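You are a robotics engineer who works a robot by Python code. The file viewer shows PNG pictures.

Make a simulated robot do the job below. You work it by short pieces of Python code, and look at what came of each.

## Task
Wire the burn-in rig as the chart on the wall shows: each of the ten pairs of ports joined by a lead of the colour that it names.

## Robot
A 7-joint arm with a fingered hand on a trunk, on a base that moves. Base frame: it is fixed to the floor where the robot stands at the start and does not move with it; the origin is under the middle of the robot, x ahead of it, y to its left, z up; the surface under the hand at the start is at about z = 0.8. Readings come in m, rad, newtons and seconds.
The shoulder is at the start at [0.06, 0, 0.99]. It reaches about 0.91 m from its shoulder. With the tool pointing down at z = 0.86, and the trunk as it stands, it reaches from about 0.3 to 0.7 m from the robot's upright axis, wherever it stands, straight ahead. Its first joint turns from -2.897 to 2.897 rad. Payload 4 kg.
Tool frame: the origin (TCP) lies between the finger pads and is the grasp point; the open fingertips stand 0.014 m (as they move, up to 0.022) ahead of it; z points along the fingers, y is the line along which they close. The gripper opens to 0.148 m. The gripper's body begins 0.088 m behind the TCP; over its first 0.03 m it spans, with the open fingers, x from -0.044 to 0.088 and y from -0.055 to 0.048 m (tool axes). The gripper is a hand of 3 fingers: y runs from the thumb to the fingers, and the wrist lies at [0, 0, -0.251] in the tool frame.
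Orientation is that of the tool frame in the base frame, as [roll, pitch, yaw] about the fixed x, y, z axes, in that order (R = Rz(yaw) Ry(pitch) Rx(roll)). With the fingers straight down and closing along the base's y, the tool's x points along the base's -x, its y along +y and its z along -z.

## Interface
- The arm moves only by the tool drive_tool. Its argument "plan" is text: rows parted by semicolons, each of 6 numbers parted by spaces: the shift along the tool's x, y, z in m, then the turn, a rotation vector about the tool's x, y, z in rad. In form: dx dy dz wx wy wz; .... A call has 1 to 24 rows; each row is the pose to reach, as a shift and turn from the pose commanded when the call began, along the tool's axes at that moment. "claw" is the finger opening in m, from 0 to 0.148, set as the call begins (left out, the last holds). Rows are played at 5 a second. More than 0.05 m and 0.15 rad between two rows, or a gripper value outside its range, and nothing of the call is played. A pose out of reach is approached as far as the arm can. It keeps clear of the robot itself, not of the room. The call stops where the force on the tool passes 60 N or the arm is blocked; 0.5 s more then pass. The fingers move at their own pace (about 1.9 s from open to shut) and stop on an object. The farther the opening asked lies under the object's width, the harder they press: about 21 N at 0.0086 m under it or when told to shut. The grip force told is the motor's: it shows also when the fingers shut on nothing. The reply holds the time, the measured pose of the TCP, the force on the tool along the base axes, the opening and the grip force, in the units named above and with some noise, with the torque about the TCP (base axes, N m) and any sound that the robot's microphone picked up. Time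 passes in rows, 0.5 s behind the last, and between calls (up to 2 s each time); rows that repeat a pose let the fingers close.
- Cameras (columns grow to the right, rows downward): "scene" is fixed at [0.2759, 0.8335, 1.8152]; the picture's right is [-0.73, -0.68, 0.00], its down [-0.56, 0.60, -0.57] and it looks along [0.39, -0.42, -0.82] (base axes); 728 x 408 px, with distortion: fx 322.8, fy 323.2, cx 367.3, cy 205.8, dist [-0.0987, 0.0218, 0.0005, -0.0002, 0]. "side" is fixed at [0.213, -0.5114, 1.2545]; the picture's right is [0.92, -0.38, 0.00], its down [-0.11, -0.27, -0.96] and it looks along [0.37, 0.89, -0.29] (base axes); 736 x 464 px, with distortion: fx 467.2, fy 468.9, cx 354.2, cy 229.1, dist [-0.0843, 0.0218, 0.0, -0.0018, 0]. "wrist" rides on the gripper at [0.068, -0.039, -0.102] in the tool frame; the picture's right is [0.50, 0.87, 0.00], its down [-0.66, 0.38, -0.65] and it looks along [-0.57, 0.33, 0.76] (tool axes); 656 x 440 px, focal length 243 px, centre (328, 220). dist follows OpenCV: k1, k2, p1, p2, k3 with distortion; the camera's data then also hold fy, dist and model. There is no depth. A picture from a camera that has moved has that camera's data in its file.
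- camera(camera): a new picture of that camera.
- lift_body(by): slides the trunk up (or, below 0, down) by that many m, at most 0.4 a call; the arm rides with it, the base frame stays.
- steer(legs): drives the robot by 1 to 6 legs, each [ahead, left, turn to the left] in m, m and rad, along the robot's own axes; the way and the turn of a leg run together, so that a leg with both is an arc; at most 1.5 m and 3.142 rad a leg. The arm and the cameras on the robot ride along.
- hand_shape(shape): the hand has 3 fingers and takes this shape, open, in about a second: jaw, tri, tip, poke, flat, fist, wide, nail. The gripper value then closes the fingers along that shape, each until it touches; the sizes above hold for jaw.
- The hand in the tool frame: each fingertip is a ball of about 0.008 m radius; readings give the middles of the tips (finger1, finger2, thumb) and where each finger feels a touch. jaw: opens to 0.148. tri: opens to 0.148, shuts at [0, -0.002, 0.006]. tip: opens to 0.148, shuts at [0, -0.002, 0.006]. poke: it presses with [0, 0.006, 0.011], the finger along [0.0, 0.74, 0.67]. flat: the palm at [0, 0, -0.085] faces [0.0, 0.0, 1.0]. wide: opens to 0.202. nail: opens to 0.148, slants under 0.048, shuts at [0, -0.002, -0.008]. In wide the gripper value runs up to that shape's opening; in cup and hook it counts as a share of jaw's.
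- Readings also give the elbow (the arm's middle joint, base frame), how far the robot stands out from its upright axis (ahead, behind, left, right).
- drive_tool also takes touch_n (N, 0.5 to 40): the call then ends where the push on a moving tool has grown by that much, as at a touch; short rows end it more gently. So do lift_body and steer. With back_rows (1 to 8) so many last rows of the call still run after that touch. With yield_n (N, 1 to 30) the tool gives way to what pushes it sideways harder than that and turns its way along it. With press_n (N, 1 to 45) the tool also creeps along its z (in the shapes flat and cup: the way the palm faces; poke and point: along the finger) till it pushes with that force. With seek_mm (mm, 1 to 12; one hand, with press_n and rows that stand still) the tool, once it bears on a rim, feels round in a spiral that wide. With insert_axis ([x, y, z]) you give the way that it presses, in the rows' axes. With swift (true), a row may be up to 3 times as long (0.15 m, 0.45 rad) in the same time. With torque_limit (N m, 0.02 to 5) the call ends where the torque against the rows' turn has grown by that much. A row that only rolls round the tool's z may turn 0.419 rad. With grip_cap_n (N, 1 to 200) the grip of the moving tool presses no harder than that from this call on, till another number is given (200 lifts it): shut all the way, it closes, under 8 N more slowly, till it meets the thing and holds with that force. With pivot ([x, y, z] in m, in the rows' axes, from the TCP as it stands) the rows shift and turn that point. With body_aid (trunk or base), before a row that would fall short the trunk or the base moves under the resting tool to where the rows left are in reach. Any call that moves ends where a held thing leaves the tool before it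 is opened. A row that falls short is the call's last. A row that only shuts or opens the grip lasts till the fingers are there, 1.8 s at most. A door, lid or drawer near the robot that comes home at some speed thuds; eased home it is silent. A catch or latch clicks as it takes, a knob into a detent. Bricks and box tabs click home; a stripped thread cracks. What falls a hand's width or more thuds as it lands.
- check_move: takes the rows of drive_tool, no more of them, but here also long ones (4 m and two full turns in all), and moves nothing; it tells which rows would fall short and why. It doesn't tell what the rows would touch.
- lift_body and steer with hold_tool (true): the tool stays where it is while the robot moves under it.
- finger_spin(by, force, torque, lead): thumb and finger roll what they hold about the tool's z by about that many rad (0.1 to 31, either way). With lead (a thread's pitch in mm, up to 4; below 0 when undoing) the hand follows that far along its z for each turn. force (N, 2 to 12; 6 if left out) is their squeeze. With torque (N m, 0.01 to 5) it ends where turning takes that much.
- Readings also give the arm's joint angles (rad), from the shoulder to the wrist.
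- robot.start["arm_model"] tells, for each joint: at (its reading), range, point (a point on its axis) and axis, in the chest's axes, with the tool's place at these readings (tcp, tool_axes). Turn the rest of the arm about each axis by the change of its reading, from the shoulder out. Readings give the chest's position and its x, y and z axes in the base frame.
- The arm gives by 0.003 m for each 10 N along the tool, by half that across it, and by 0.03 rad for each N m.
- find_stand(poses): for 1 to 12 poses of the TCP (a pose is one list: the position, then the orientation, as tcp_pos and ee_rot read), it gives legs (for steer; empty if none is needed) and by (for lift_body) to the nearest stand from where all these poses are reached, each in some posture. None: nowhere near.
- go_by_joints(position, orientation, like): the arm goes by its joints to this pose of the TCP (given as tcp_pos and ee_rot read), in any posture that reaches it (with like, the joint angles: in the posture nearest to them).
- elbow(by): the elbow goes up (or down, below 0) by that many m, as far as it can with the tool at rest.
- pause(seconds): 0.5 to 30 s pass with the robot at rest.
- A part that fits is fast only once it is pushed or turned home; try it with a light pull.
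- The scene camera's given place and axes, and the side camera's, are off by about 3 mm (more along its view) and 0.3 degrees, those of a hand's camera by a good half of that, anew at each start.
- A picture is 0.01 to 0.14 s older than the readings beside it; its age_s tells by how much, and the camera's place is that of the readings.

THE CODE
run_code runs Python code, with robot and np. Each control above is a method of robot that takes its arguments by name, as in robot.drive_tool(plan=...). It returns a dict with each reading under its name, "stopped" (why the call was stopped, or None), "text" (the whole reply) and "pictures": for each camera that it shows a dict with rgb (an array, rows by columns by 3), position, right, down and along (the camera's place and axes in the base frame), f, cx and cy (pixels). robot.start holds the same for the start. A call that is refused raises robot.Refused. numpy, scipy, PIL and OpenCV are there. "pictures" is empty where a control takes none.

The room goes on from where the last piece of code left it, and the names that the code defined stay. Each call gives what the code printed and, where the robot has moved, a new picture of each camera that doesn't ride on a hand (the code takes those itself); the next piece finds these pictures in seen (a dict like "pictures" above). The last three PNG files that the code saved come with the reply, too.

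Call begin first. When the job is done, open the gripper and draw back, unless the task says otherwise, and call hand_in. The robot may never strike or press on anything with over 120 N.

Request:
begin()

```text
The code runs in /workdir/runs/start0.
time: 0.0
tcp_pos: [0.3349, 0.1878, 1.1412]
ee_rot: [-3.141, 0.001, 3.141]
contact_force: [0.0, 0.0, 0.1]
wrist_torque: [0.0, 0.01, -0.01]
width: 0.1478
finger_force: 0.1
shape: jaw
fingertips: [[0.0713, 0.0402, 0.0069], [-0.0712, 0.0406, 0.0061], [-0.0002, -0.0822, 0.0064]]
joint angles: [-0.492, -0.066, 0.098, 1.555, 0.007, 1.653, -0.981]
elbow: [0.0701, 0.01, 1.329]
trunk travel left (down, up): [-0.425, 0.165]
robot x, y, heading: [-0.0037, -0.0002, 0.0]
stands out: [0.418, 0.285, 0.34, 0.261]
chest position: [0.0011, 0.0006, 0.9901]
chest axes: [[1.0, 0.0, 0.0], [0.0, 1.0, -0.0001], [0.0, 0.0001, 1.0]]
at 0 s; pictures: scene, side
```

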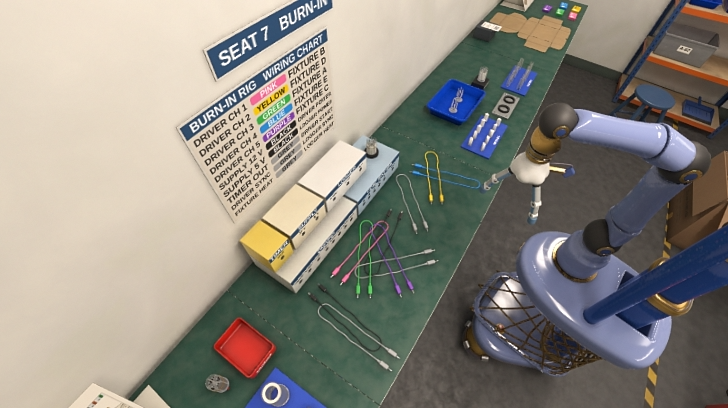

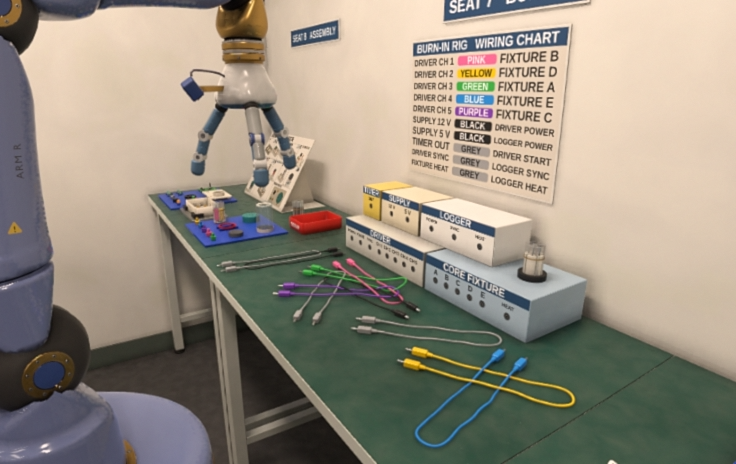

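```python
import cv2, json
from PIL import Image
s=robot.start
print({k:(v if k!='pictures' else list(v.keys())) for k,v in s.items() if k!='text'})
for c in ['scene','side','wrist']:
    r=robot.camera(camera=c)
    p=r['pictures'][c]
    print(c,{k:v for k,v in p.items() if k!='rgb'})
    im=Image.fromarray(p['rgb']); im.resize((im.width*2,im.height*2),Image.LANCZOS).save(c+'.png')
print(r['text'])
```

```text
{'stopped': None, 'time': 0.0, 'tcp_pos': [0.3349, 0.1878, 1.1412], 'ee_rot': [-3.141, 0.001, 3.141], 'contact_force': [0.0, 0.0, 0.1], 'wrist_torque': [0.0, 0.01, -0.01], 'width': 0.1478, 'finger_force': 0.1, 'shape': 'jaw', 'fingertips': [[0.0713, 0.0402, 0.0069], [-0.0712, 0.0406, 0.0061], [-0.0002, -0.0822, 0.0064]], 'joint angles': [-0.492, -0.066, 0.098, 1.555, 0.007, 1.653, -0.981], 'elbow': [0.0701, 0.01, 1.329], 'trunk travel left (down, up)': [-0.425, 0.165], 'robot x, y, heading': [-0.0037, -0.0002, 0.0], 'stands out': [0.418, 0.285, 0.34, 0.261], 'chest position': [0.0011, 0.0006, 0.9901], 'chest axes': [[1.0, 0.0, 0.0], [0.0, 1.0, -0.0001], [0.0, 0.0001, 1.0]], 'pictures': ['scene', 'wrist', 'side'], 'arm_model': {'at': [-0.49288, -0.06685, 0.09721, 1.55456, 0.00646, 1.65352, -0.98018], 'range': [[-2.86234, 2.86234], [-1.46608, 2.05949], [-2.56563, 2.56563], [0.03491, 2.56563], [-2.86234, 2.86234], [-2.00713, 2.00713], [-3.00197, 3.00197]], 'point': [[0.06, -0.0001, -0.1617], [0.06, -0.0001, 0.0002], [0.0541, -0.0033, 0.101], [0.0705, 0.0095, 0.3385], [0.1535, 0.0654, 0.3834], [0.3356, 0.1874, 0.4016], [0.3356, 0.1874, 0.3316]], 'axis': [[0.0, 0.0001, -1.0], [-0.4731, 0.881, 0.0001], [-0.0588, -0.0317, 0.9978], [-0.5562, 0.831, -0.0064], [0.8279, 0.5548, 0.0826], [-0.5567, 0.8307, 0.0], [0.0, 0.0, -1.0]], 'slides': [False, False, False, False, False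, False, False], 'tcp': [0.3356, 0.1875, 0.1509], 'tool_axes': [[-1.0, 0.0001, 0.0], [0.0001, 1.0, 0.0], [0.0, 0.0, -1.0]]}}
scene {'position': array([0.2759, 0.8335, 1.8152]), 'right': array([-0.7332, -0.6801,  0.    ]), 'down': array([-0.5573,  0.6008, -0.5732]), 'along': array([ 0.3898, -0.4202, -0.8194]), 'f': 322.8, 'cx': 367.3, 'cy': 205.8, 'fy': 323.2, 'dist': array([-0.0987,  0.0218,  0.0005, -0.0002,  0.    ]), 'model': 'radial', 'age_s': 0.121}
side {'position': array([ 0.213 , -0.5114,  1.2545]), 'right': array([ 0.9241, -0.3822,  0.    ]), 'down': array([-0.1097, -0.2653, -0.9579]), 'along': array([ 0.3661,  0.8852, -0.2871]), 'f': 467.2, 'cx': 354.2, 'cy': 229.1, 'fy': 468.9, 'dist': array([-0.0843,  0.0218,  0.    , -0.0018,  0.    ]), 'model': 'radial', 'age_s': 0.117}
wrist {'position': array([0.269 , 0.1489, 1.241 ]), 'right': array([-0.5003,  0.8658,  0.0012]), 'down': array([0.655 , 0.3775, 0.6545]), 'along': array([ 0.5662,  0.3283, -0.7561]), 'f': 243.0, 'cx': 328.0, 'cy': 220.0, 'age_s': 0.032}
taken
at 0 s; pictures: scene.png, side.png, wrist.png
```

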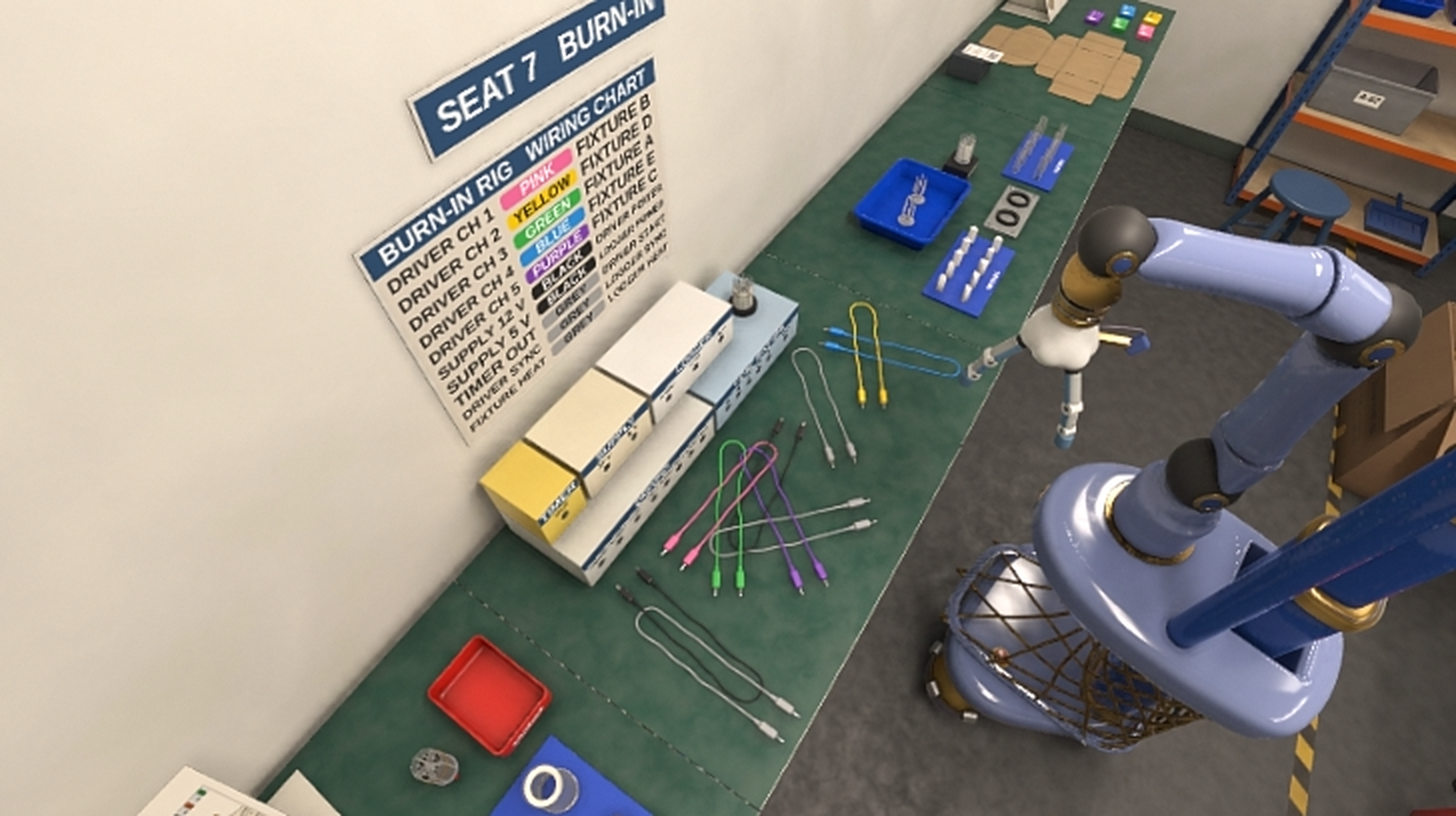

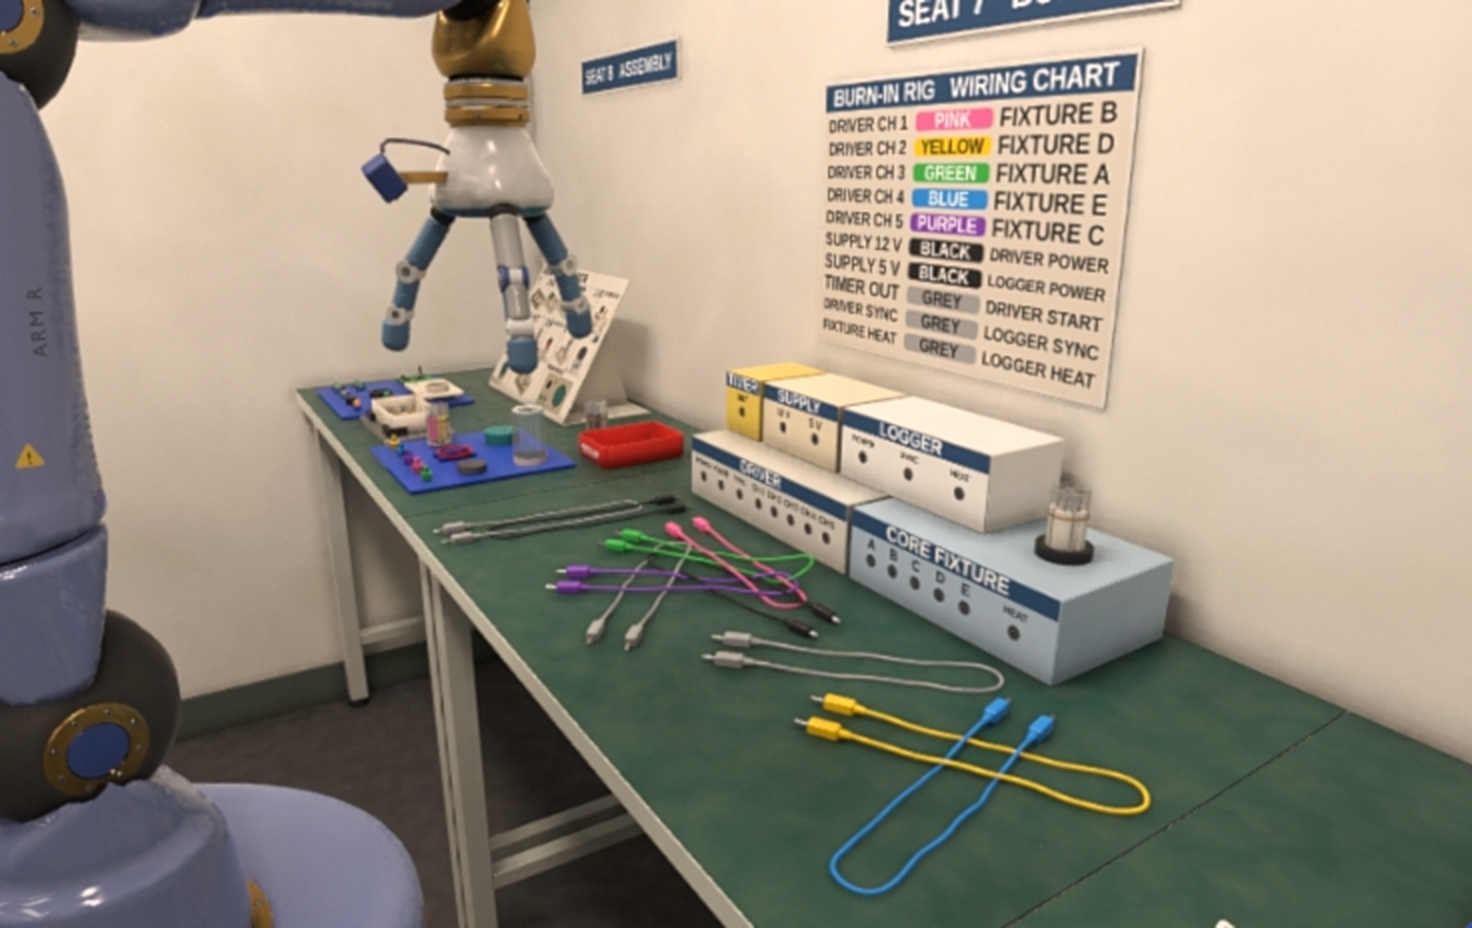

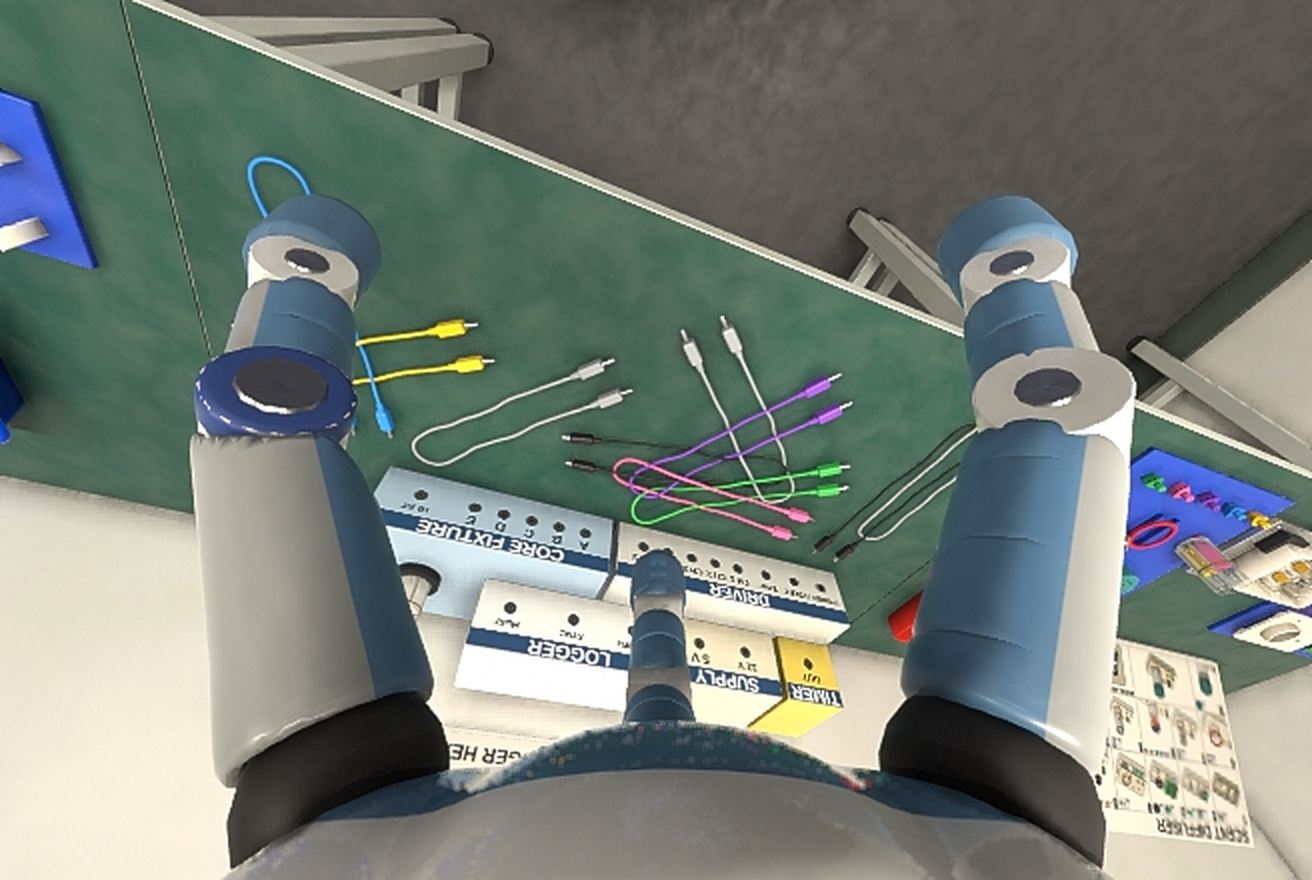

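```python
lib = r'''
import numpy as np, cv2, json, pickle, time
from PIL import Image, ImageDraw
from scipy.spatial.transform import Rotation as Rot
np.set_printoptions(precision=4,suppress=True,linewidth=160)
def camR(p): return np.array([p['right'],p['down'],p['along']],float)
def camK(p): return np.array([[p['f'],0,p['cx']],[0,p.get('fy',p['f']),p['cy']],[0,0,1.]])
def camD(p): return np.array(p.get('dist',np.zeros(5)),float)
def proj(p,X):
    X=np.atleast_2d(np.array(X,float)); Xc=(X-np.array(p['position']))@camR(p).T
    uv,_=cv2.projectPoints(Xc,np.zeros(3),np.zeros(3),camK(p),camD(p)); uv=uv.reshape(-1,2)
    return uv if len(uv)>1 else uv[0]
def ray(p,uv):
    n=cv2.undistortPoints(np.array(uv,float).reshape(-1,1,2),camK(p),camD(p)).reshape(2)
    d=camR(p).T@np.array([n[0],n[1],1.]); return d/np.linalg.norm(d)
def onplane(p,uv,val,ax=2):
    d=ray(p,uv); o=np.array(p['position']); return o+d*(val-o[ax])/d[ax]
def tri(obs):
    A=np.zeros((3,3));b=np.zeros(3)
    for p,uv in obs:
        d=ray(p,uv);M=np.eye(3)-np.outer(d,d);A+=M;b+=M@np.array(p['position'])
    X=np.linalg.solve(A,b); return X,[float(np.round(np.linalg.norm(proj(p,X)-uv),2)) for p,uv in obs]
def crop(p,box,s,name,marks=None,grid=0):
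    im=Image.fromarray(p['rgb'] if isinstance(p,dict) else p).crop(box); im=im.resize((int(im.width*s),int(im.height*s)),Image.BICUBIC)
    d=ImageDraw.Draw(im)
    if grid:
        for u in range((box[0]//grid+1)*grid,box[2],grid):
            x=(u-box[0]+.5)*s; d.line([x,0,x,8],fill='red'); d.text((x+2,8),str(u),fill='red')
        for v in range((box[1]//grid+1)*grid,box[3],grid):
            y=(v-box[1]+.5)*s; d.line([0,y,8,y],fill='red'); d.text((10,y-5),str(v),fill='red')
    if marks is not None:
        for m in np.atleast_2d(marks):
            x=(m[0]-box[0]+.5)*s;y=(m[1]-box[1]+.5)*s
            d.line([x-5,y,x+5,y],fill='red');d.line([x,y-5,x,y+5],fill='red')
    if name: im.save(name)
    return im
'''
open('lib0.py','w').write(lib); exec(lib)
P0={c:robot.camera(camera=c)['pictures'][c] for c in ['scene','side','wrist']}
S,D,W=P0['scene'],P0['side'],P0['wrist']
for n,a,b in [('A',(870,561),(585,533)),('E',(963,607),(474,507)),('HEAT',(1013,633),(421,495)),('Lheat',(959,493),(511,607)),('Lsync',(908,473),(573,620)),('timer',(742,411),(808,663)),('Dpow',(704,476),(821,587)),
   ('yel',(838,705),(452,329)),('yel',(838,705),(467,364)),('grey',(735,639),(611,399)),('pink',(699,523),(781,533))]:
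    print(n,tri([(D,np.array(a)/2),(W,np.array(b)/2)]))
for uv in [(862,398),(884,398),(830,456),(852,450),(670,547),(716,580),(790,708),(626,593),(590,585),(835,640),(1000,350)]:
    print(uv,onplane(S,np.array(uv)/2,0.805))
crop(D,(330,160,600,350),5,'a.png',grid=20)
crop(S,(290,130,500,390),5,'b.png',grid=20)
```

```text
A (array([0.7569, 0.3236, 0.839 ]), [0.22, 0.17])
E (array([0.7797, 0.1828, 0.8391]), [0.53, 0.42])
HEAT (array([0.7929, 0.1206, 0.8366]), [0.39, 0.3])
Lheat (array([0.8291, 0.2675, 0.9269]), [0.99, 0.92])
Lsync (array([0.8146, 0.3439, 0.9294]), [0.75, 0.71])
timer (array([0.7549, 0.6757, 0.9322]), [0.8, 0.82])
Dpow (array([0.6965, 0.677 , 0.8421]), [0.55, 0.51])
yel (array([0.5726, 0.0908, 0.8209]), [6.34, 5.54])
yel (array([0.5979, 0.1152, 0.8098]), [0.73, 0.64])
grey (array([0.5636, 0.2636, 0.8102]), [0.52, 0.5])
pink (array([0.6462, 0.5673, 0.8173]), [0.28, 0.3])
(862, 398) [0.5966 0.1232 0.805 ]
(884, 398) [0.565  0.0937 0.805 ]
(830, 456) [0.5615 0.2694 0.805 ]
(852, 450) [0.5395 0.2317 0.805 ]
(670, 547) [0.6479 0.5913 0.805 ]
(716, 580) [0.5519 0.5804 0.805 ]
(790, 708) [0.3359 0.6491 0.805 ]
(626, 593) [0.6426 0.6953 0.805 ]
(590, 585) [0.6953 0.7267 0.805 ]
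(835, 640) [0.3492 0.5258 0.805 ]
(1000, 350) [ 0.4572 -0.176   0.805 ]
at 0 s; pictures: a.png, b.png
```

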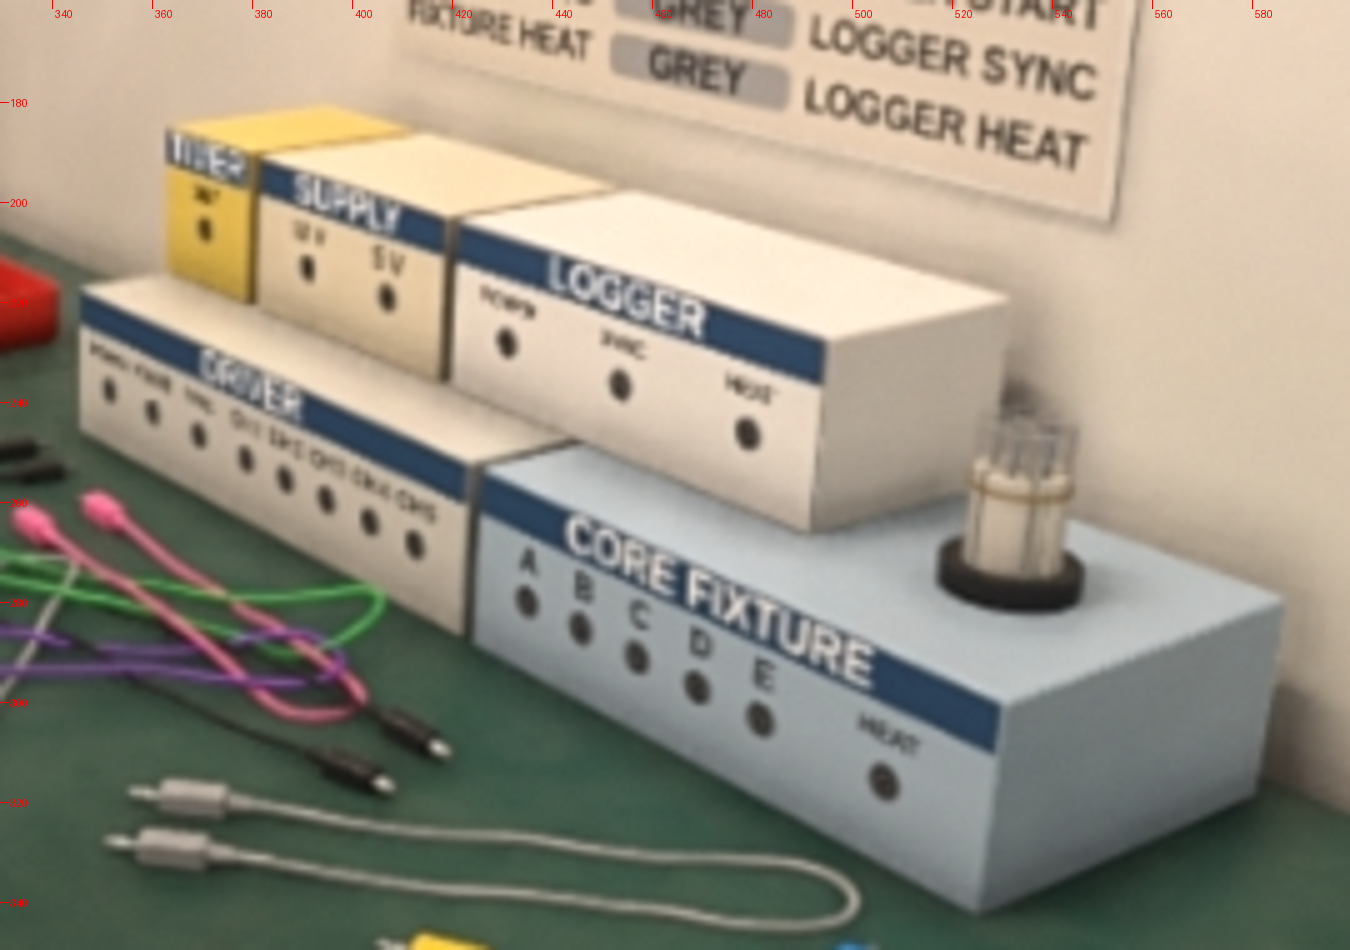

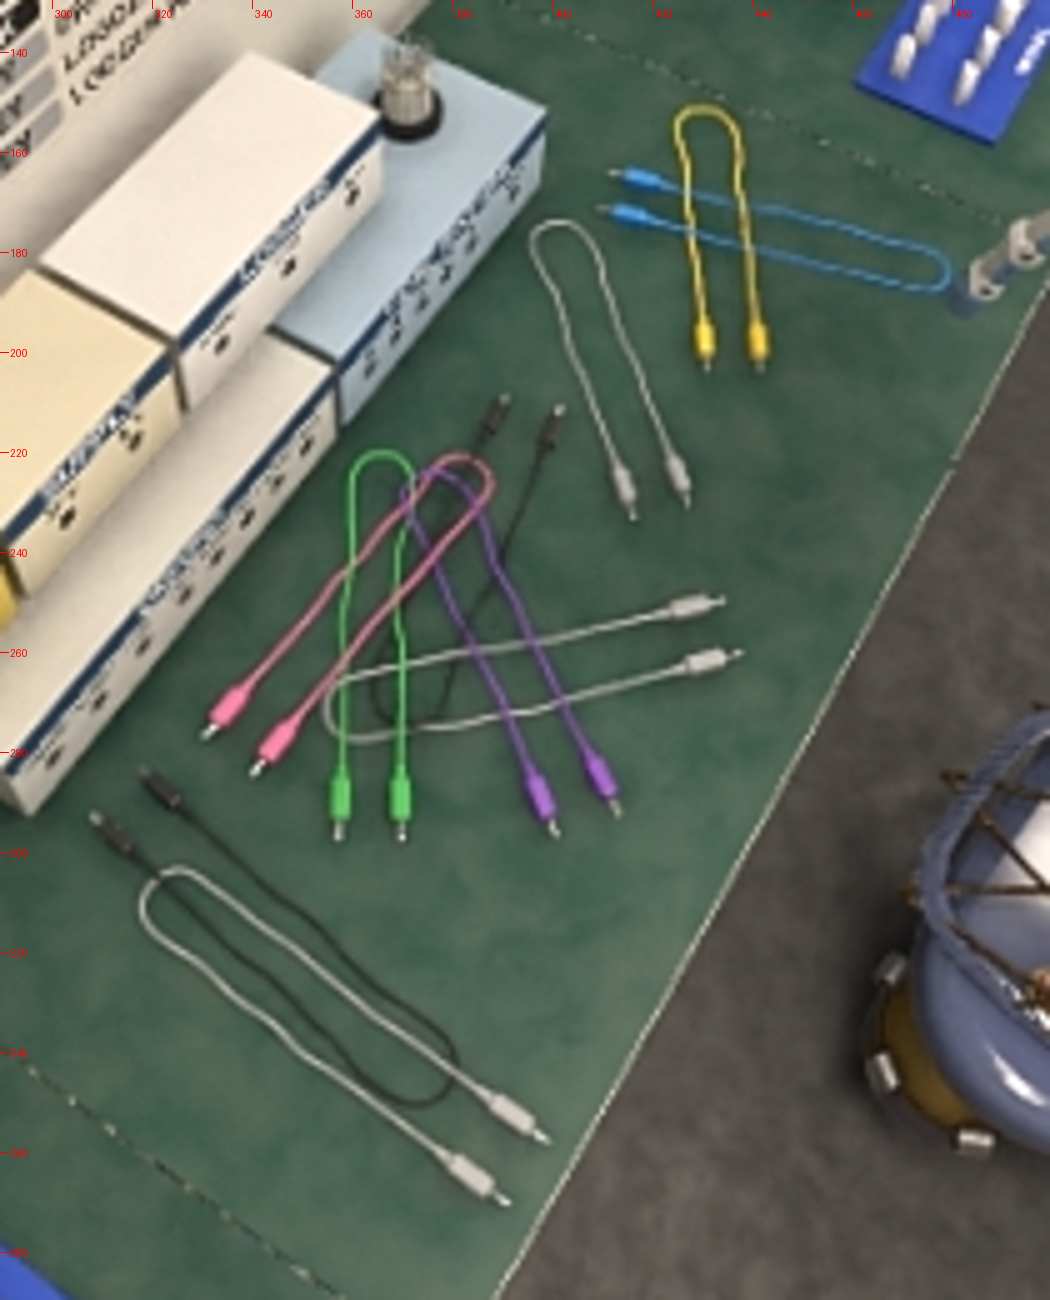

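```python
lib1=r'''
ST={}
def upd(r):
    if 'tcp_pos' in r:
        ST['r']=r; ST['p']=np.array(r['tcp_pos'],float); ST['R']=Rot.from_euler('xyz',r['ee_rot']).as_matrix()
    return r
def brief(r):
    ks=['time','tcp_pos','ee_rot','contact_force','wrist_torque','width','finger_force','stopped']
    ex=[k for k in r if k not in ks+['text','pictures','shape','fingertips','joint angles','elbow','trunk travel left (down, up)','robot x, y, heading','stands out','chest position','chest axes']]
    print(' '.join(f"{k}={r[k]}" for k in ks+ex if k in r))
def cam(c): return robot.camera(camera=c)['pictures'][c]
'''
open('lib1.py','w').write(lib1); exec(lib1)
ims=[]
for sh in ['jaw','tri','tip','nail']:
    r=robot.hand_shape(shape=sh)
    for w in [0.05,0.035,0.025,0.016,0.005]:
        r=upd(robot.drive_tool(plan='0 0 0 0 0 0;0 0 0 0 0 0;0 0 0 0 0 0',claw=w))
        print(sh,w,r['width'],r['fingertips'])
        if w==0.016:
            ims.append(np.array(crop(cam('side'),(160,20,330,210),2.2,None)))
            if sh in('tip',): Wt=cam('wrist')
print(r['text'])
Image.fromarray(np.hstack(ims)).save('a.png')
crop(Wt,(0,0,656,440),2,'b.png')
```

```text
jaw 0.05 0.0486 [[0.0275, 0.0166, 0.0061], [-0.0278, 0.0159, 0.006], [0.0001, -0.0322, 0.0058]]
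jaw 0.035 0.0342 [[0.022, 0.0121, 0.006], [-0.0223, 0.0124, 0.0061], [0.0004, -0.025, 0.0065]]
jaw 0.025 0.0258 [[0.0172, 0.0099, 0.0054], [-0.0168, 0.0101, 0.0044], [-0.0013, -0.0197, 0.0057]]
jaw 0.016 0.0154 [[0.0116, 0.007, 0.0045], [-0.0115, 0.0071, 0.0047], [0.0001, -0.0153, 0.0049]]
jaw 0.005 0.0056 [[0.0083, 0.0053, 0.0051], [-0.0077, 0.0044, 0.0054], [-0.0004, -0.0103, 0.0058]]
tri 0.05 0.0495 [[0.0284, 0.0162, 0.0063], [-0.028, 0.0159, 0.0057], [-0.0007, -0.0329, 0.0058]]
tri 0.035 0.0334 [[0.021, 0.0128, 0.006], [-0.0209, 0.0121, 0.0067], [0.0004, -0.0245, 0.0067]]
tri 0.025 0.025 [[0.0166, 0.0097, 0.0048], [-0.0169, 0.0092, 0.0061], [-0.0011, -0.0198, 0.0059]]
tri 0.016 0.017 [[0.0131, 0.0082, 0.0048], [-0.0128, 0.008, 0.0048], [0.0006, -0.0151, 0.0067]]
tri 0.005 0.0038 [[0.0094, 0.0052, 0.0063], [-0.0083, 0.0052, 0.0058], [-0.0003, -0.0098, 0.0054]]
tip 0.05 0.0506 [[0.0281, 0.0165, 0.0064], [-0.0277, 0.0169, 0.0065], [0.0007, -0.0332, 0.0066]]
tip 0.035 0.036 [[0.0218, 0.0129, 0.0051], [-0.0216, 0.0126, 0.0065], [0.0, -0.0249, 0.0061]]
tip 0.025 0.0252 [[0.0182, 0.0096, 0.0058], [-0.0179, 0.01, 0.0065], [0.0, -0.0205, 0.0062]]
tip 0.016 0.0173 [[0.0128, 0.0077, 0.0048], [-0.0133, 0.0087, 0.0057], [0.0002, -0.0161, 0.0051]]
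tip 0.005 0.0056 [[0.0094, 0.0054, 0.006], [-0.0089, 0.0056, 0.0054], [0.0004, -0.0114, 0.0064]]
nail 0.05 0.0498 [[0.0285, 0.0177, -0.0076], [-0.0275, 0.0164, -0.007], [0.0, -0.0328, -0.0074]]
nail 0.035 0.0346 [[0.0219, 0.0116, -0.0082], [-0.0219, 0.0133, -0.0072], [0.0005, -0.0255, -0.0072]]
nail 0.025 0.0244 [[0.0179, 0.01, -0.0086], [-0.0183, 0.0102, -0.008], [0.0001, -0.0199, -0.0082]]
nail 0.016 0.0158 [[0.0143, 0.0084, -0.0071], [-0.0133, 0.0078, -0.0074], [-0.0006, -0.0162, -0.007]]
nail 0.005 0.0044 [[0.0091, 0.0047, -0.0086], [-0.009, 0.0061, -0.0084], [0.0003, -0.0098, -0.0076]]
time: 34.9
tcp_pos: [0.3349, 0.1878, 1.1412]
ee_rot: [-3.141, 0.001, 3.141]
contact_force: [-0.1, 0.2, 0.4]
mean force: [-0.07, -0.07, -0.11]
wrist_torque: [0.0, 0.01, -0.02]
width: 0.0044
finger_force: 0.1
shape: nail
fingertips: [[0.0091, 0.0047, -0.0086], [-0.009, 0.0061, -0.0084], [0.0003, -0.0098, -0.0076]]
joint angles: [-0.492, -0.066, 0.098, 1.555, 0.007, 1.653, -0.981]
elbow: [0.0701, 0.01, 1.329]
joints allow a turn about the tool's z of: [4.014, -1.92]
trunk travel left (down, up): [-0.425, 0.165]
robot x, y, heading: [-0.0037, -0.0002, 0.0]
stands out: [0.396, 0.285, 0.34, 0.261]
chest position: [0.0011, 0.0006, 0.9901]
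chest axes: [[1.0, 0.0, 0.0], [0.0, 1.0, -0.0001], [0.0, 0.0001, 1.0]]
at 35 s; pictures: scene, side, a.png, b.png
```

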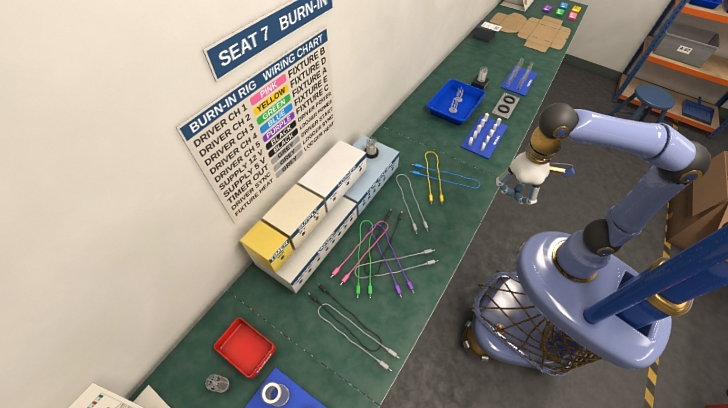

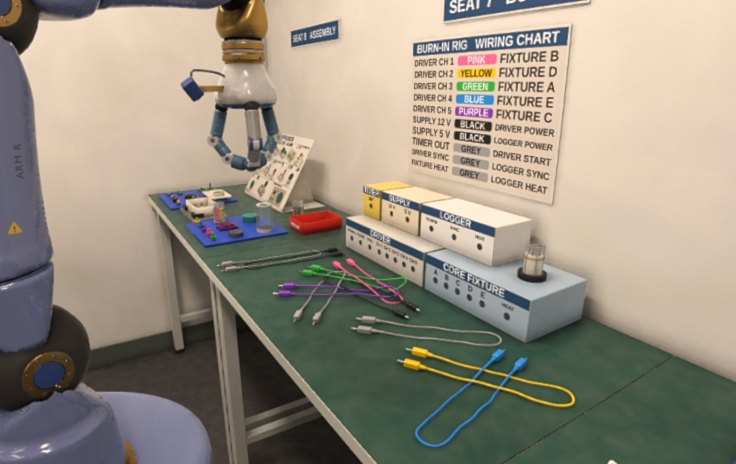

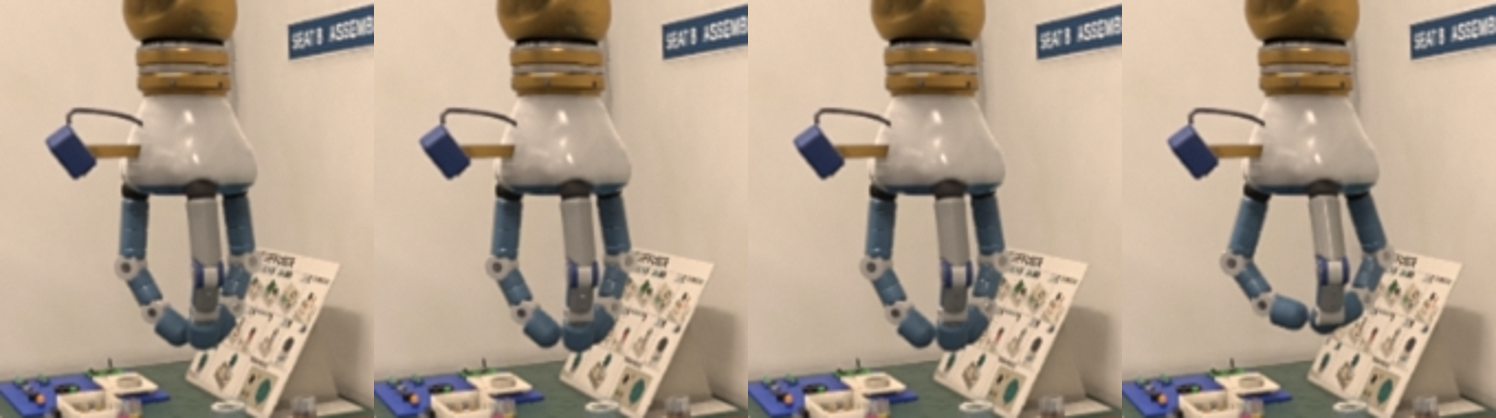

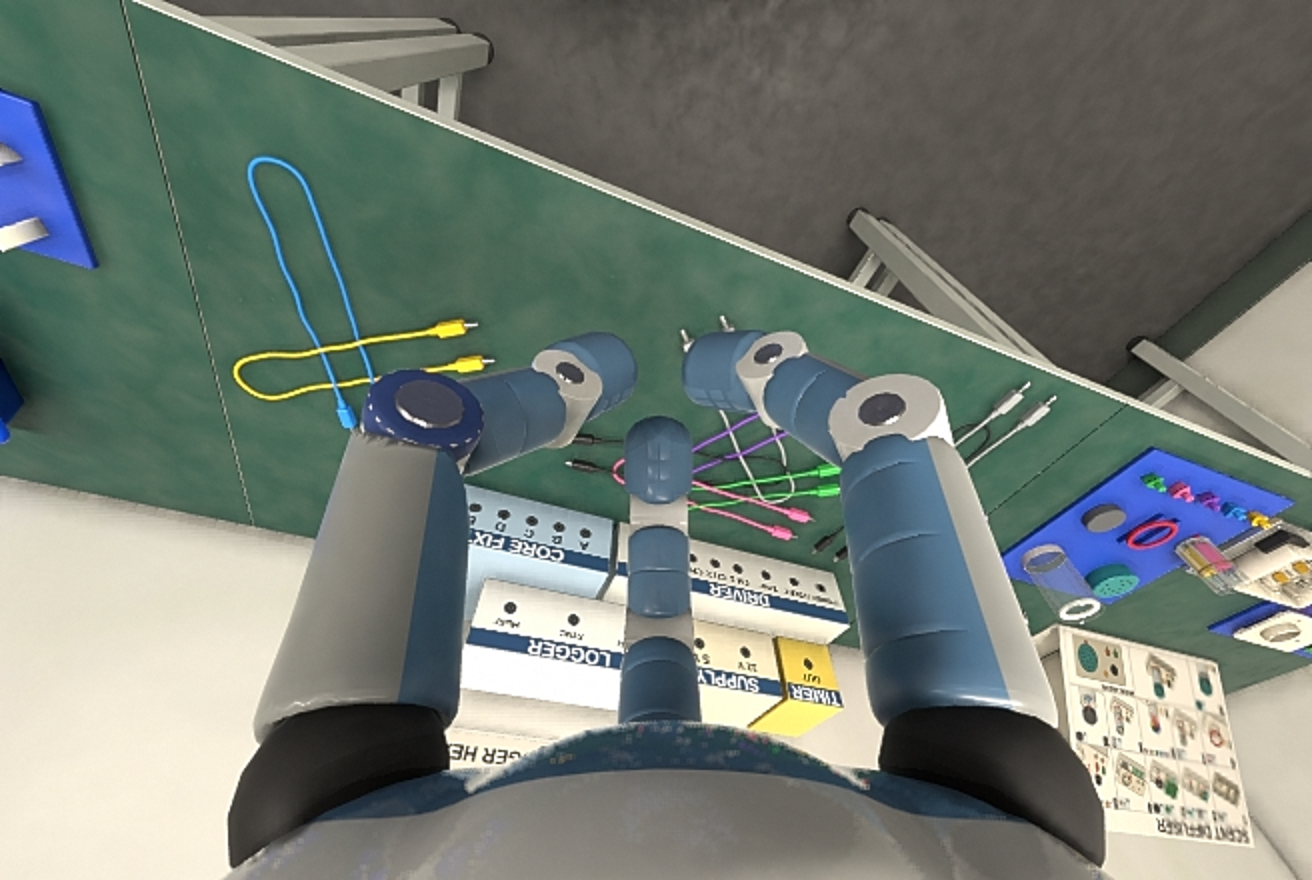

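```python
lib2=r'''
RD=np.diag([-1.,1,-1])
def Rz(a): return Rot.from_rotvec([0,0,a]).as_matrix()
def Ry(a): return Rot.from_rotvec([0,a,0]).as_matrix()
def Rx(a): return Rot.from_rotvec([a,0,0]).as_matrix()
def rows_to(wps,step=0.04,astep=0.13,p0=None,R0=None):
    p0=ST['p'] if p0 is None else p0; R0=ST['R'] if R0 is None else R0
    rows=[];pa,Ra=p0,R0
    for p,R in wps:
        p=np.array(p,float); R=Ra if R is None else R
        rv=Rot.from_matrix(Ra.T@R).as_rotvec()
        n=max(1,int(np.ceil(max(np.linalg.norm(p-pa)/step,np.linalg.norm(rv)/astep))))
        for i in range(1,n+1):
            pi=pa+(p-pa)*i/n; Ri=Ra@Rot.from_rotvec(rv*i/n).as_matrix()
            rows.append((pi,Ri))
        pa,Ra=p,R
    return rows
def plan_of(rows,p0=None,R0=None):
    p0=ST['p'] if p0 is None else p0; R0=ST['R'] if R0 is None else R0
    return ';'.join(' '.join(f'{x:.5f}' for x in list(R0.T@(p-p0))+list(Rot.from_matrix(R0.T@R).as_rotvec())) for p,R in rows)
def path(wps,step=0.04,astep=0.13,hold=0,quiet=False,**kw):
    rows=rows_to(wps,step,astep); rows+= [rows[-1]]*hold
    while rows:
        ch,rows=rows[:22],rows[22:]
        r=upd(robot.drive_tool(plan=plan_of(ch),**kw))
        if r['stopped']:
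            print('STOPPED',r['stopped']); break
    if not quiet: brief(r)
    return r
def go(p,R=None,**kw): return path([(p,R)],**kw)
def rel(d,**kw): return go(ST['p']+np.array(d,float),ST['R'],**kw)
def still(n=2,**kw):
    return upd(robot.drive_tool(plan=';'.join(['0 0 0 0 0 0']*n),**kw))
def eul(R): return Rot.from_matrix(R).as_euler('xyz').tolist()
def chk(wps,step=0.1,astep=0.3):
    return robot.check_move(plan=plan_of(rows_to(wps,step,astep)))['text']
'''
open('lib2.py','w').write(lib2); exec(lib2)
upd(robot.hand_shape(shape='jaw'))
still(3,claw=0.02)
r=go([0.2,0.28,1.14],RD)
print(r['text'])
```

```text
time=40.2 tcp_pos=[0.2013, 0.2802, 1.1383] ee_rot=[-3.139, 0.003, 3.141] contact_force=[-0.1, 0.4, -0.8] wrist_torque=[0.0, 0.03, -0.02] width=0.0198 finger_force=0.1 stopped=None joints allow a turn about the tool's z of=[3.665, -2.443]
time: 40.2
tcp_pos: [0.2013, 0.2802, 1.1383]
ee_rot: [-3.139, 0.003, 3.141]
contact_force: [-0.1, 0.4, -0.8]
wrist_torque: [0.0, 0.03, -0.02]
width: 0.0198
finger_force: 0.1
shape: jaw
fingertips: [[0.0159, 0.0087, 0.006], [-0.0151, 0.0091, 0.0066], [-0.0003, -0.0177, 0.006]]
joint angles: [-0.672, -0.136, 0.377, 1.625, 0.047, 1.646, -0.522]
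elbow: [0.0395, 0.0028, 1.3299]
joints allow a turn about the tool's z of: [3.665, -2.443]
trunk travel left (down, up): [-0.425, 0.165]
robot x, y, heading: [-0.0037, -0.0002, 0.0]
stands out: [0.261, 0.285, 0.34, 0.261]
chest position: [0.0012, 0.0006, 0.9901]
chest axes: [[1.0, 0.0, -0.0002], [0.0, 1.0, -0.0001], [0.0002, 0.0001, 1.0]]
at 40 s; pictures: scene, side
```

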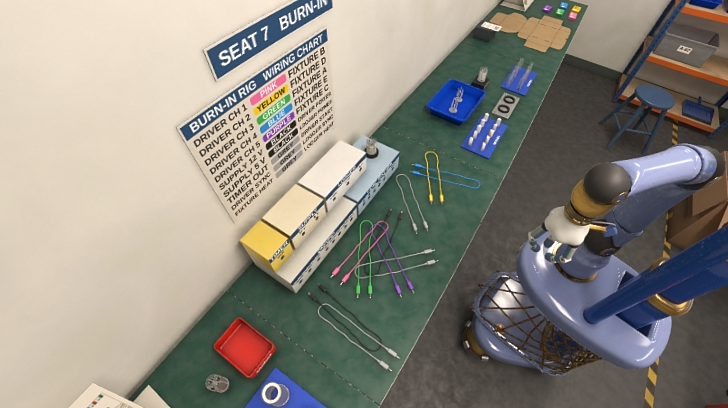

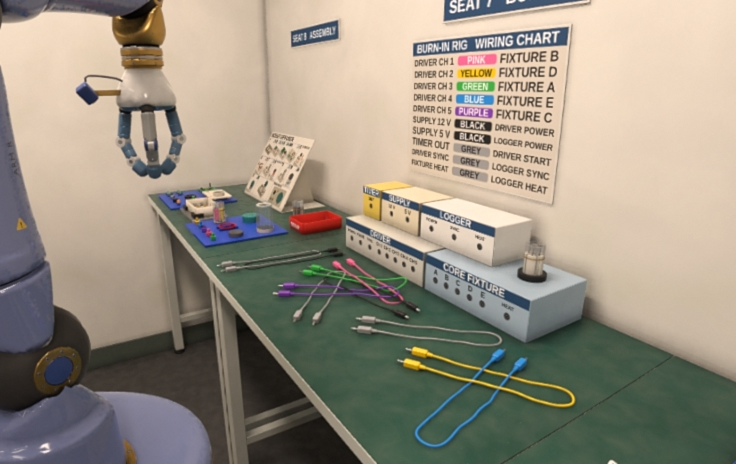

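```python
r=upd(robot.steer(legs=[[0.04,0.277,0],[0,0,0.171]]))
print(r['text'])
```

```text
time: 43.2
tcp_pos: [0.1888, 0.5842, 1.1377]
ee_rot: [3.141, 0.0, -2.967]
contact_force: [-0.6, -0.4, 1.1]
wrist_torque: [0.06, 0.01, 0.01]
width: 0.0198
finger_force: 0.1
shape: jaw
fingertips: [[0.0159, 0.0087, 0.006], [-0.0151, 0.0091, 0.0066], [-0.0003, -0.0177, 0.006]]
joint angles: [-0.67, -0.138, 0.375, 1.627, 0.051, 1.644, -0.524]
elbow: [0.0798, 0.2828, 1.3282]
trunk travel left (down, up): [-0.425, 0.165]
robot x, y, heading: [0.0412, 0.2754, 0.175]
stands out: [0.261, 0.325, 0.339, 0.298]
chest position: [0.0385, 0.2727, 0.9904]
chest axes: [[0.9848, 0.1737, 0.0], [-0.1737, 0.9848, 0.0001], [0.0001, -0.0001, 1.0]]
at 43 s; pictures: scene, side
```

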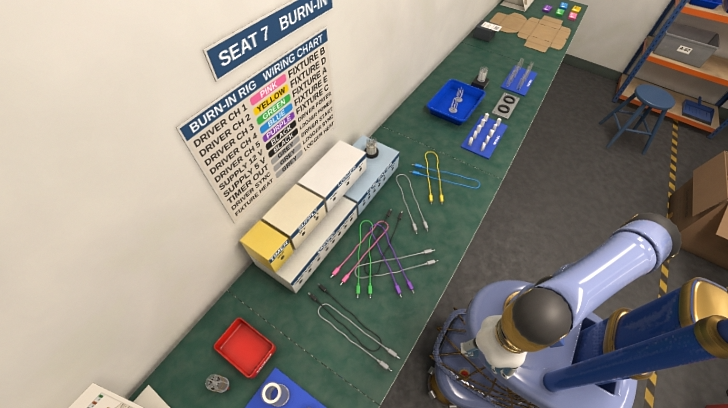

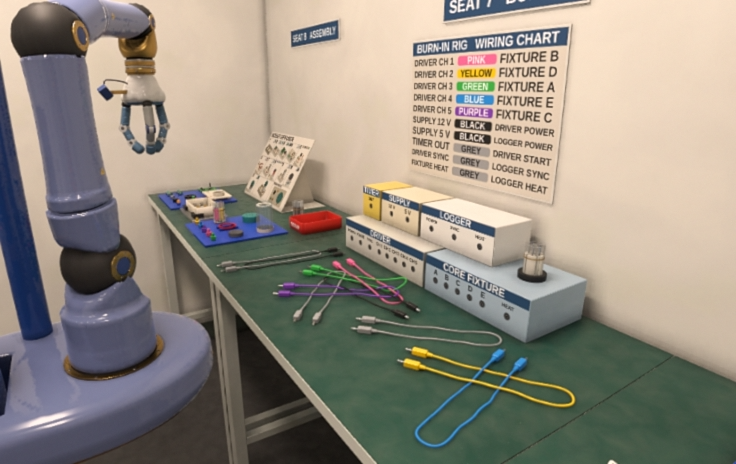

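```python
TH=0.171
nn=np.array([np.cos(TH),np.sin(TH),0]); tt=np.array([-np.sin(TH),np.cos(TH),0]); ez=np.array([0,0,1.])
O=np.array([0.745,0.39,0.0])
def B(u,v,z): return O+u*nn+v*tt+z*ez
def U(p): d=np.array(p)-O; return np.array([d@nn,d@tt,d[2]])
Rc=Rz(TH-np.pi/6)@RD
path([(B(-0.33,0.0,1.1),Rc),([0.55,0.25,0.96],Rc)],claw=0.148)
go([0.55,0.25,0.86],Rc,hold=2)
a=cam('wrist'); crop(a,(0,0,656,440),2,'a.png')
print(ST['r']['text'])
```

```text
time=47.2 tcp_pos=[0.5478, 0.2509, 0.9629] ee_rot=[-3.14, 0.002, 2.788] contact_force=[-0.2, -0.5, -0.6] wrist_torque=[0.03, -0.01, -0.01] width=0.1473 finger_force=0.0 stopped=None joints allow a turn about the tool's z of=[5.236, -1.745]
time=48.4 tcp_pos=[0.5511, 0.2487, 0.8572] ee_rot=[-3.14, 0.001, 2.788] contact_force=[-0.2, 0.6, -0.6] wrist_torque=[0.03, -0.02, 0.01] width=0.1473 finger_force=0.0 stopped=None mean force=[0.68, 0.12, -0.97] joints allow a turn about the tool's z of=[5.061, -2.618]
time: 48.4
tcp_pos: [0.5511, 0.2487, 0.8572]
ee_rot: [-3.14, 0.001, 2.788]
contact_force: [-0.2, 0.6, -0.6]
mean force: [0.68, 0.12, -0.97]
wrist_torque: [0.03, -0.02, 0.01]
width: 0.1473
finger_force: 0.0
shape: jaw
fingertips: [[0.071, 0.0413, 0.0065], [-0.0714, 0.0409, 0.0062], [0.0004, -0.0813, 0.0057]]
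joint angles: [-0.04, 0.463, -0.365, 1.796, 0.197, 0.92, -1.454]
elbow: [0.2799, 0.3074, 1.2746]
joints allow a turn about the tool's z of: [5.061, -2.618]
trunk travel left (down, up): [-0.425, 0.165]
robot x, y, heading: [0.0412, 0.2753, 0.173]
stands out: [0.591, 0.325, 0.34, 0.299]
chest position: [0.0384, 0.2727, 0.9903]
chest axes: [[0.985, 0.1728, 0.0], [-0.1728, 0.985, 0.0], [0.0, 0.0, 1.0]]
at 48 s; pictures: scene, side, a.png
```

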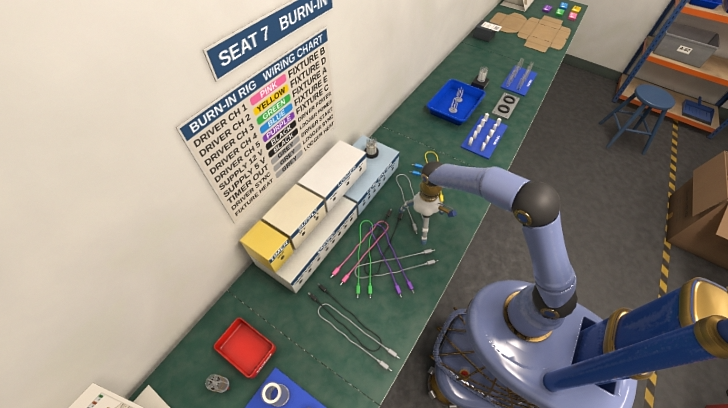

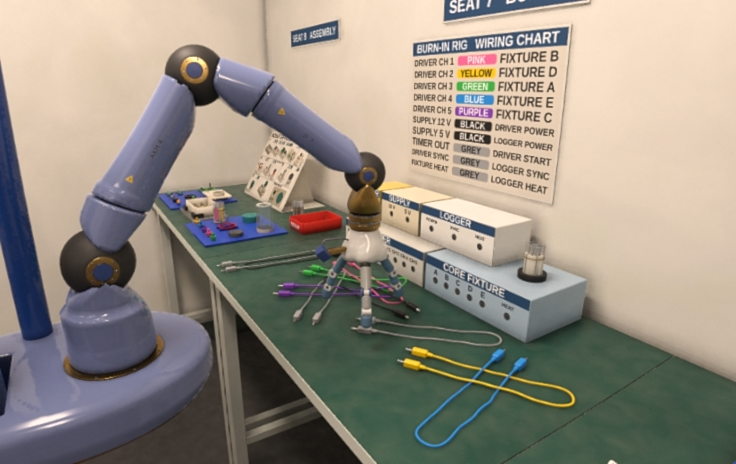

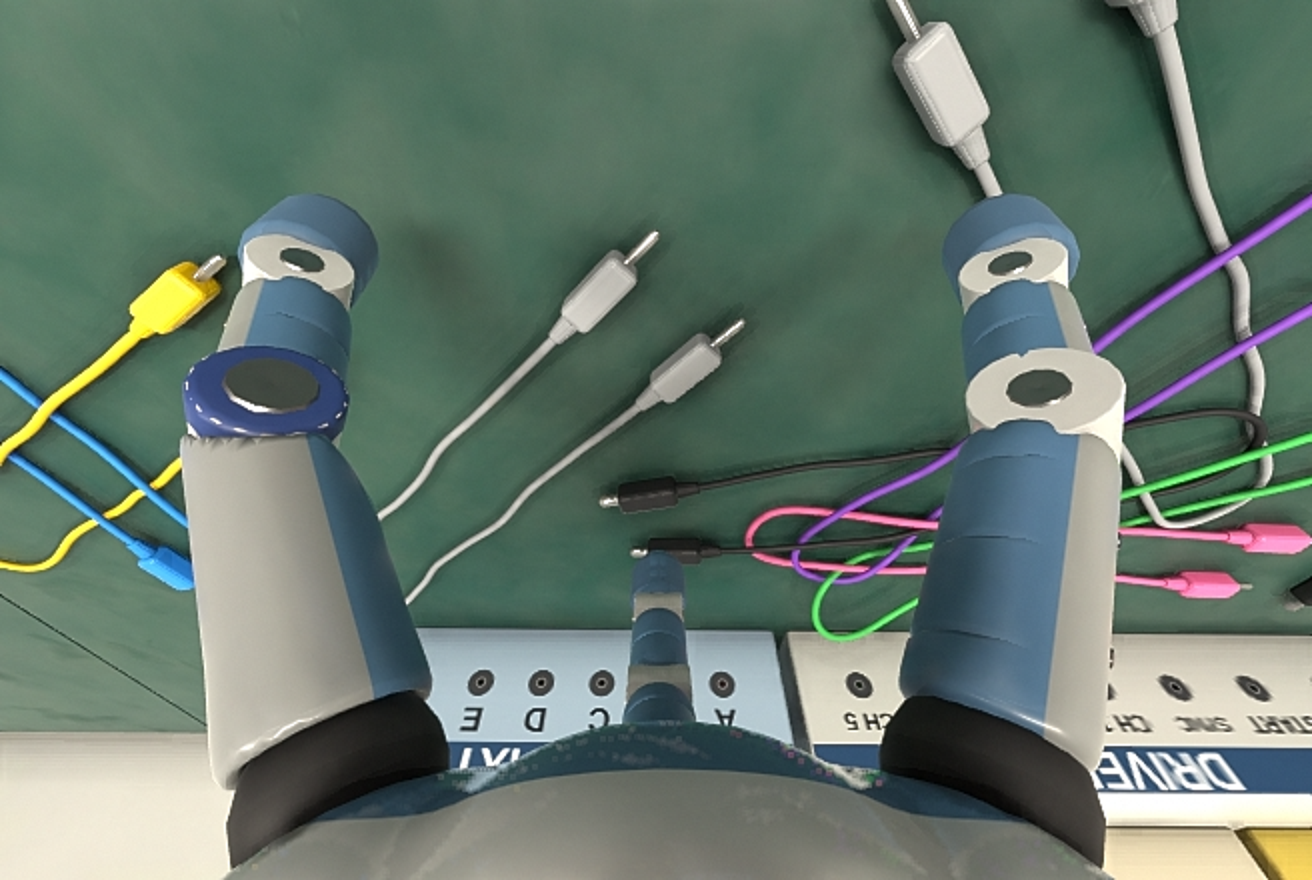

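```python
V=[a]
go([0.53,0.235,0.845],Rz(TH+0.3)@RD,hold=2); V.append(cam('wrist'))
go([0.53,0.235,0.845],Rz(TH-1.2)@RD,hold=2); V.append(cam('wrist'))
Xg=np.array([0.5385,0.2305,0.81])
for i,p in enumerate(V):
    c=proj(p,Xg).astype(int); print(c,p['position'])
    crop(p,(c[0]-60,c[1]-60,c[0]+60,c[1]+60),8,f'v{i}.png',grid=10)
```

```text
time=50.6 tcp_pos=[0.5309, 0.2362, 0.8452] ee_rot=[3.139, 0.004, -2.669] contact_force=[0.2, -0.1, 0.8] wrist_torque=[0.03, -0.01, 0.01] width=0.1473 finger_force=0.1 stopped=None mean force=[0.04, -0.01, -0.06] joints allow a turn about the tool's z of=[6.109, -1.745]
time=53.4 tcp_pos=[0.53, 0.2347, 0.8447] ee_rot=[-3.137, -0.001, 2.112] contact_force=[0.5, 0.1, -0.9] wrist_torque=[0.0, -0.01, 0.03] width=0.1473 finger_force=0.1 stopped=None mean force=[-0.22, -0.17, -0.3] joints allow a turn about the tool's z of=[4.538, -3.142]
[303 139] [0.475  0.2355 0.9592]
[310 172] [0.4874 0.1705 0.9451]
[329 187] [0.4611 0.2726 0.9465]
at 53 s; pictures: scene, side, v0.png, v1.png, v2.png
```

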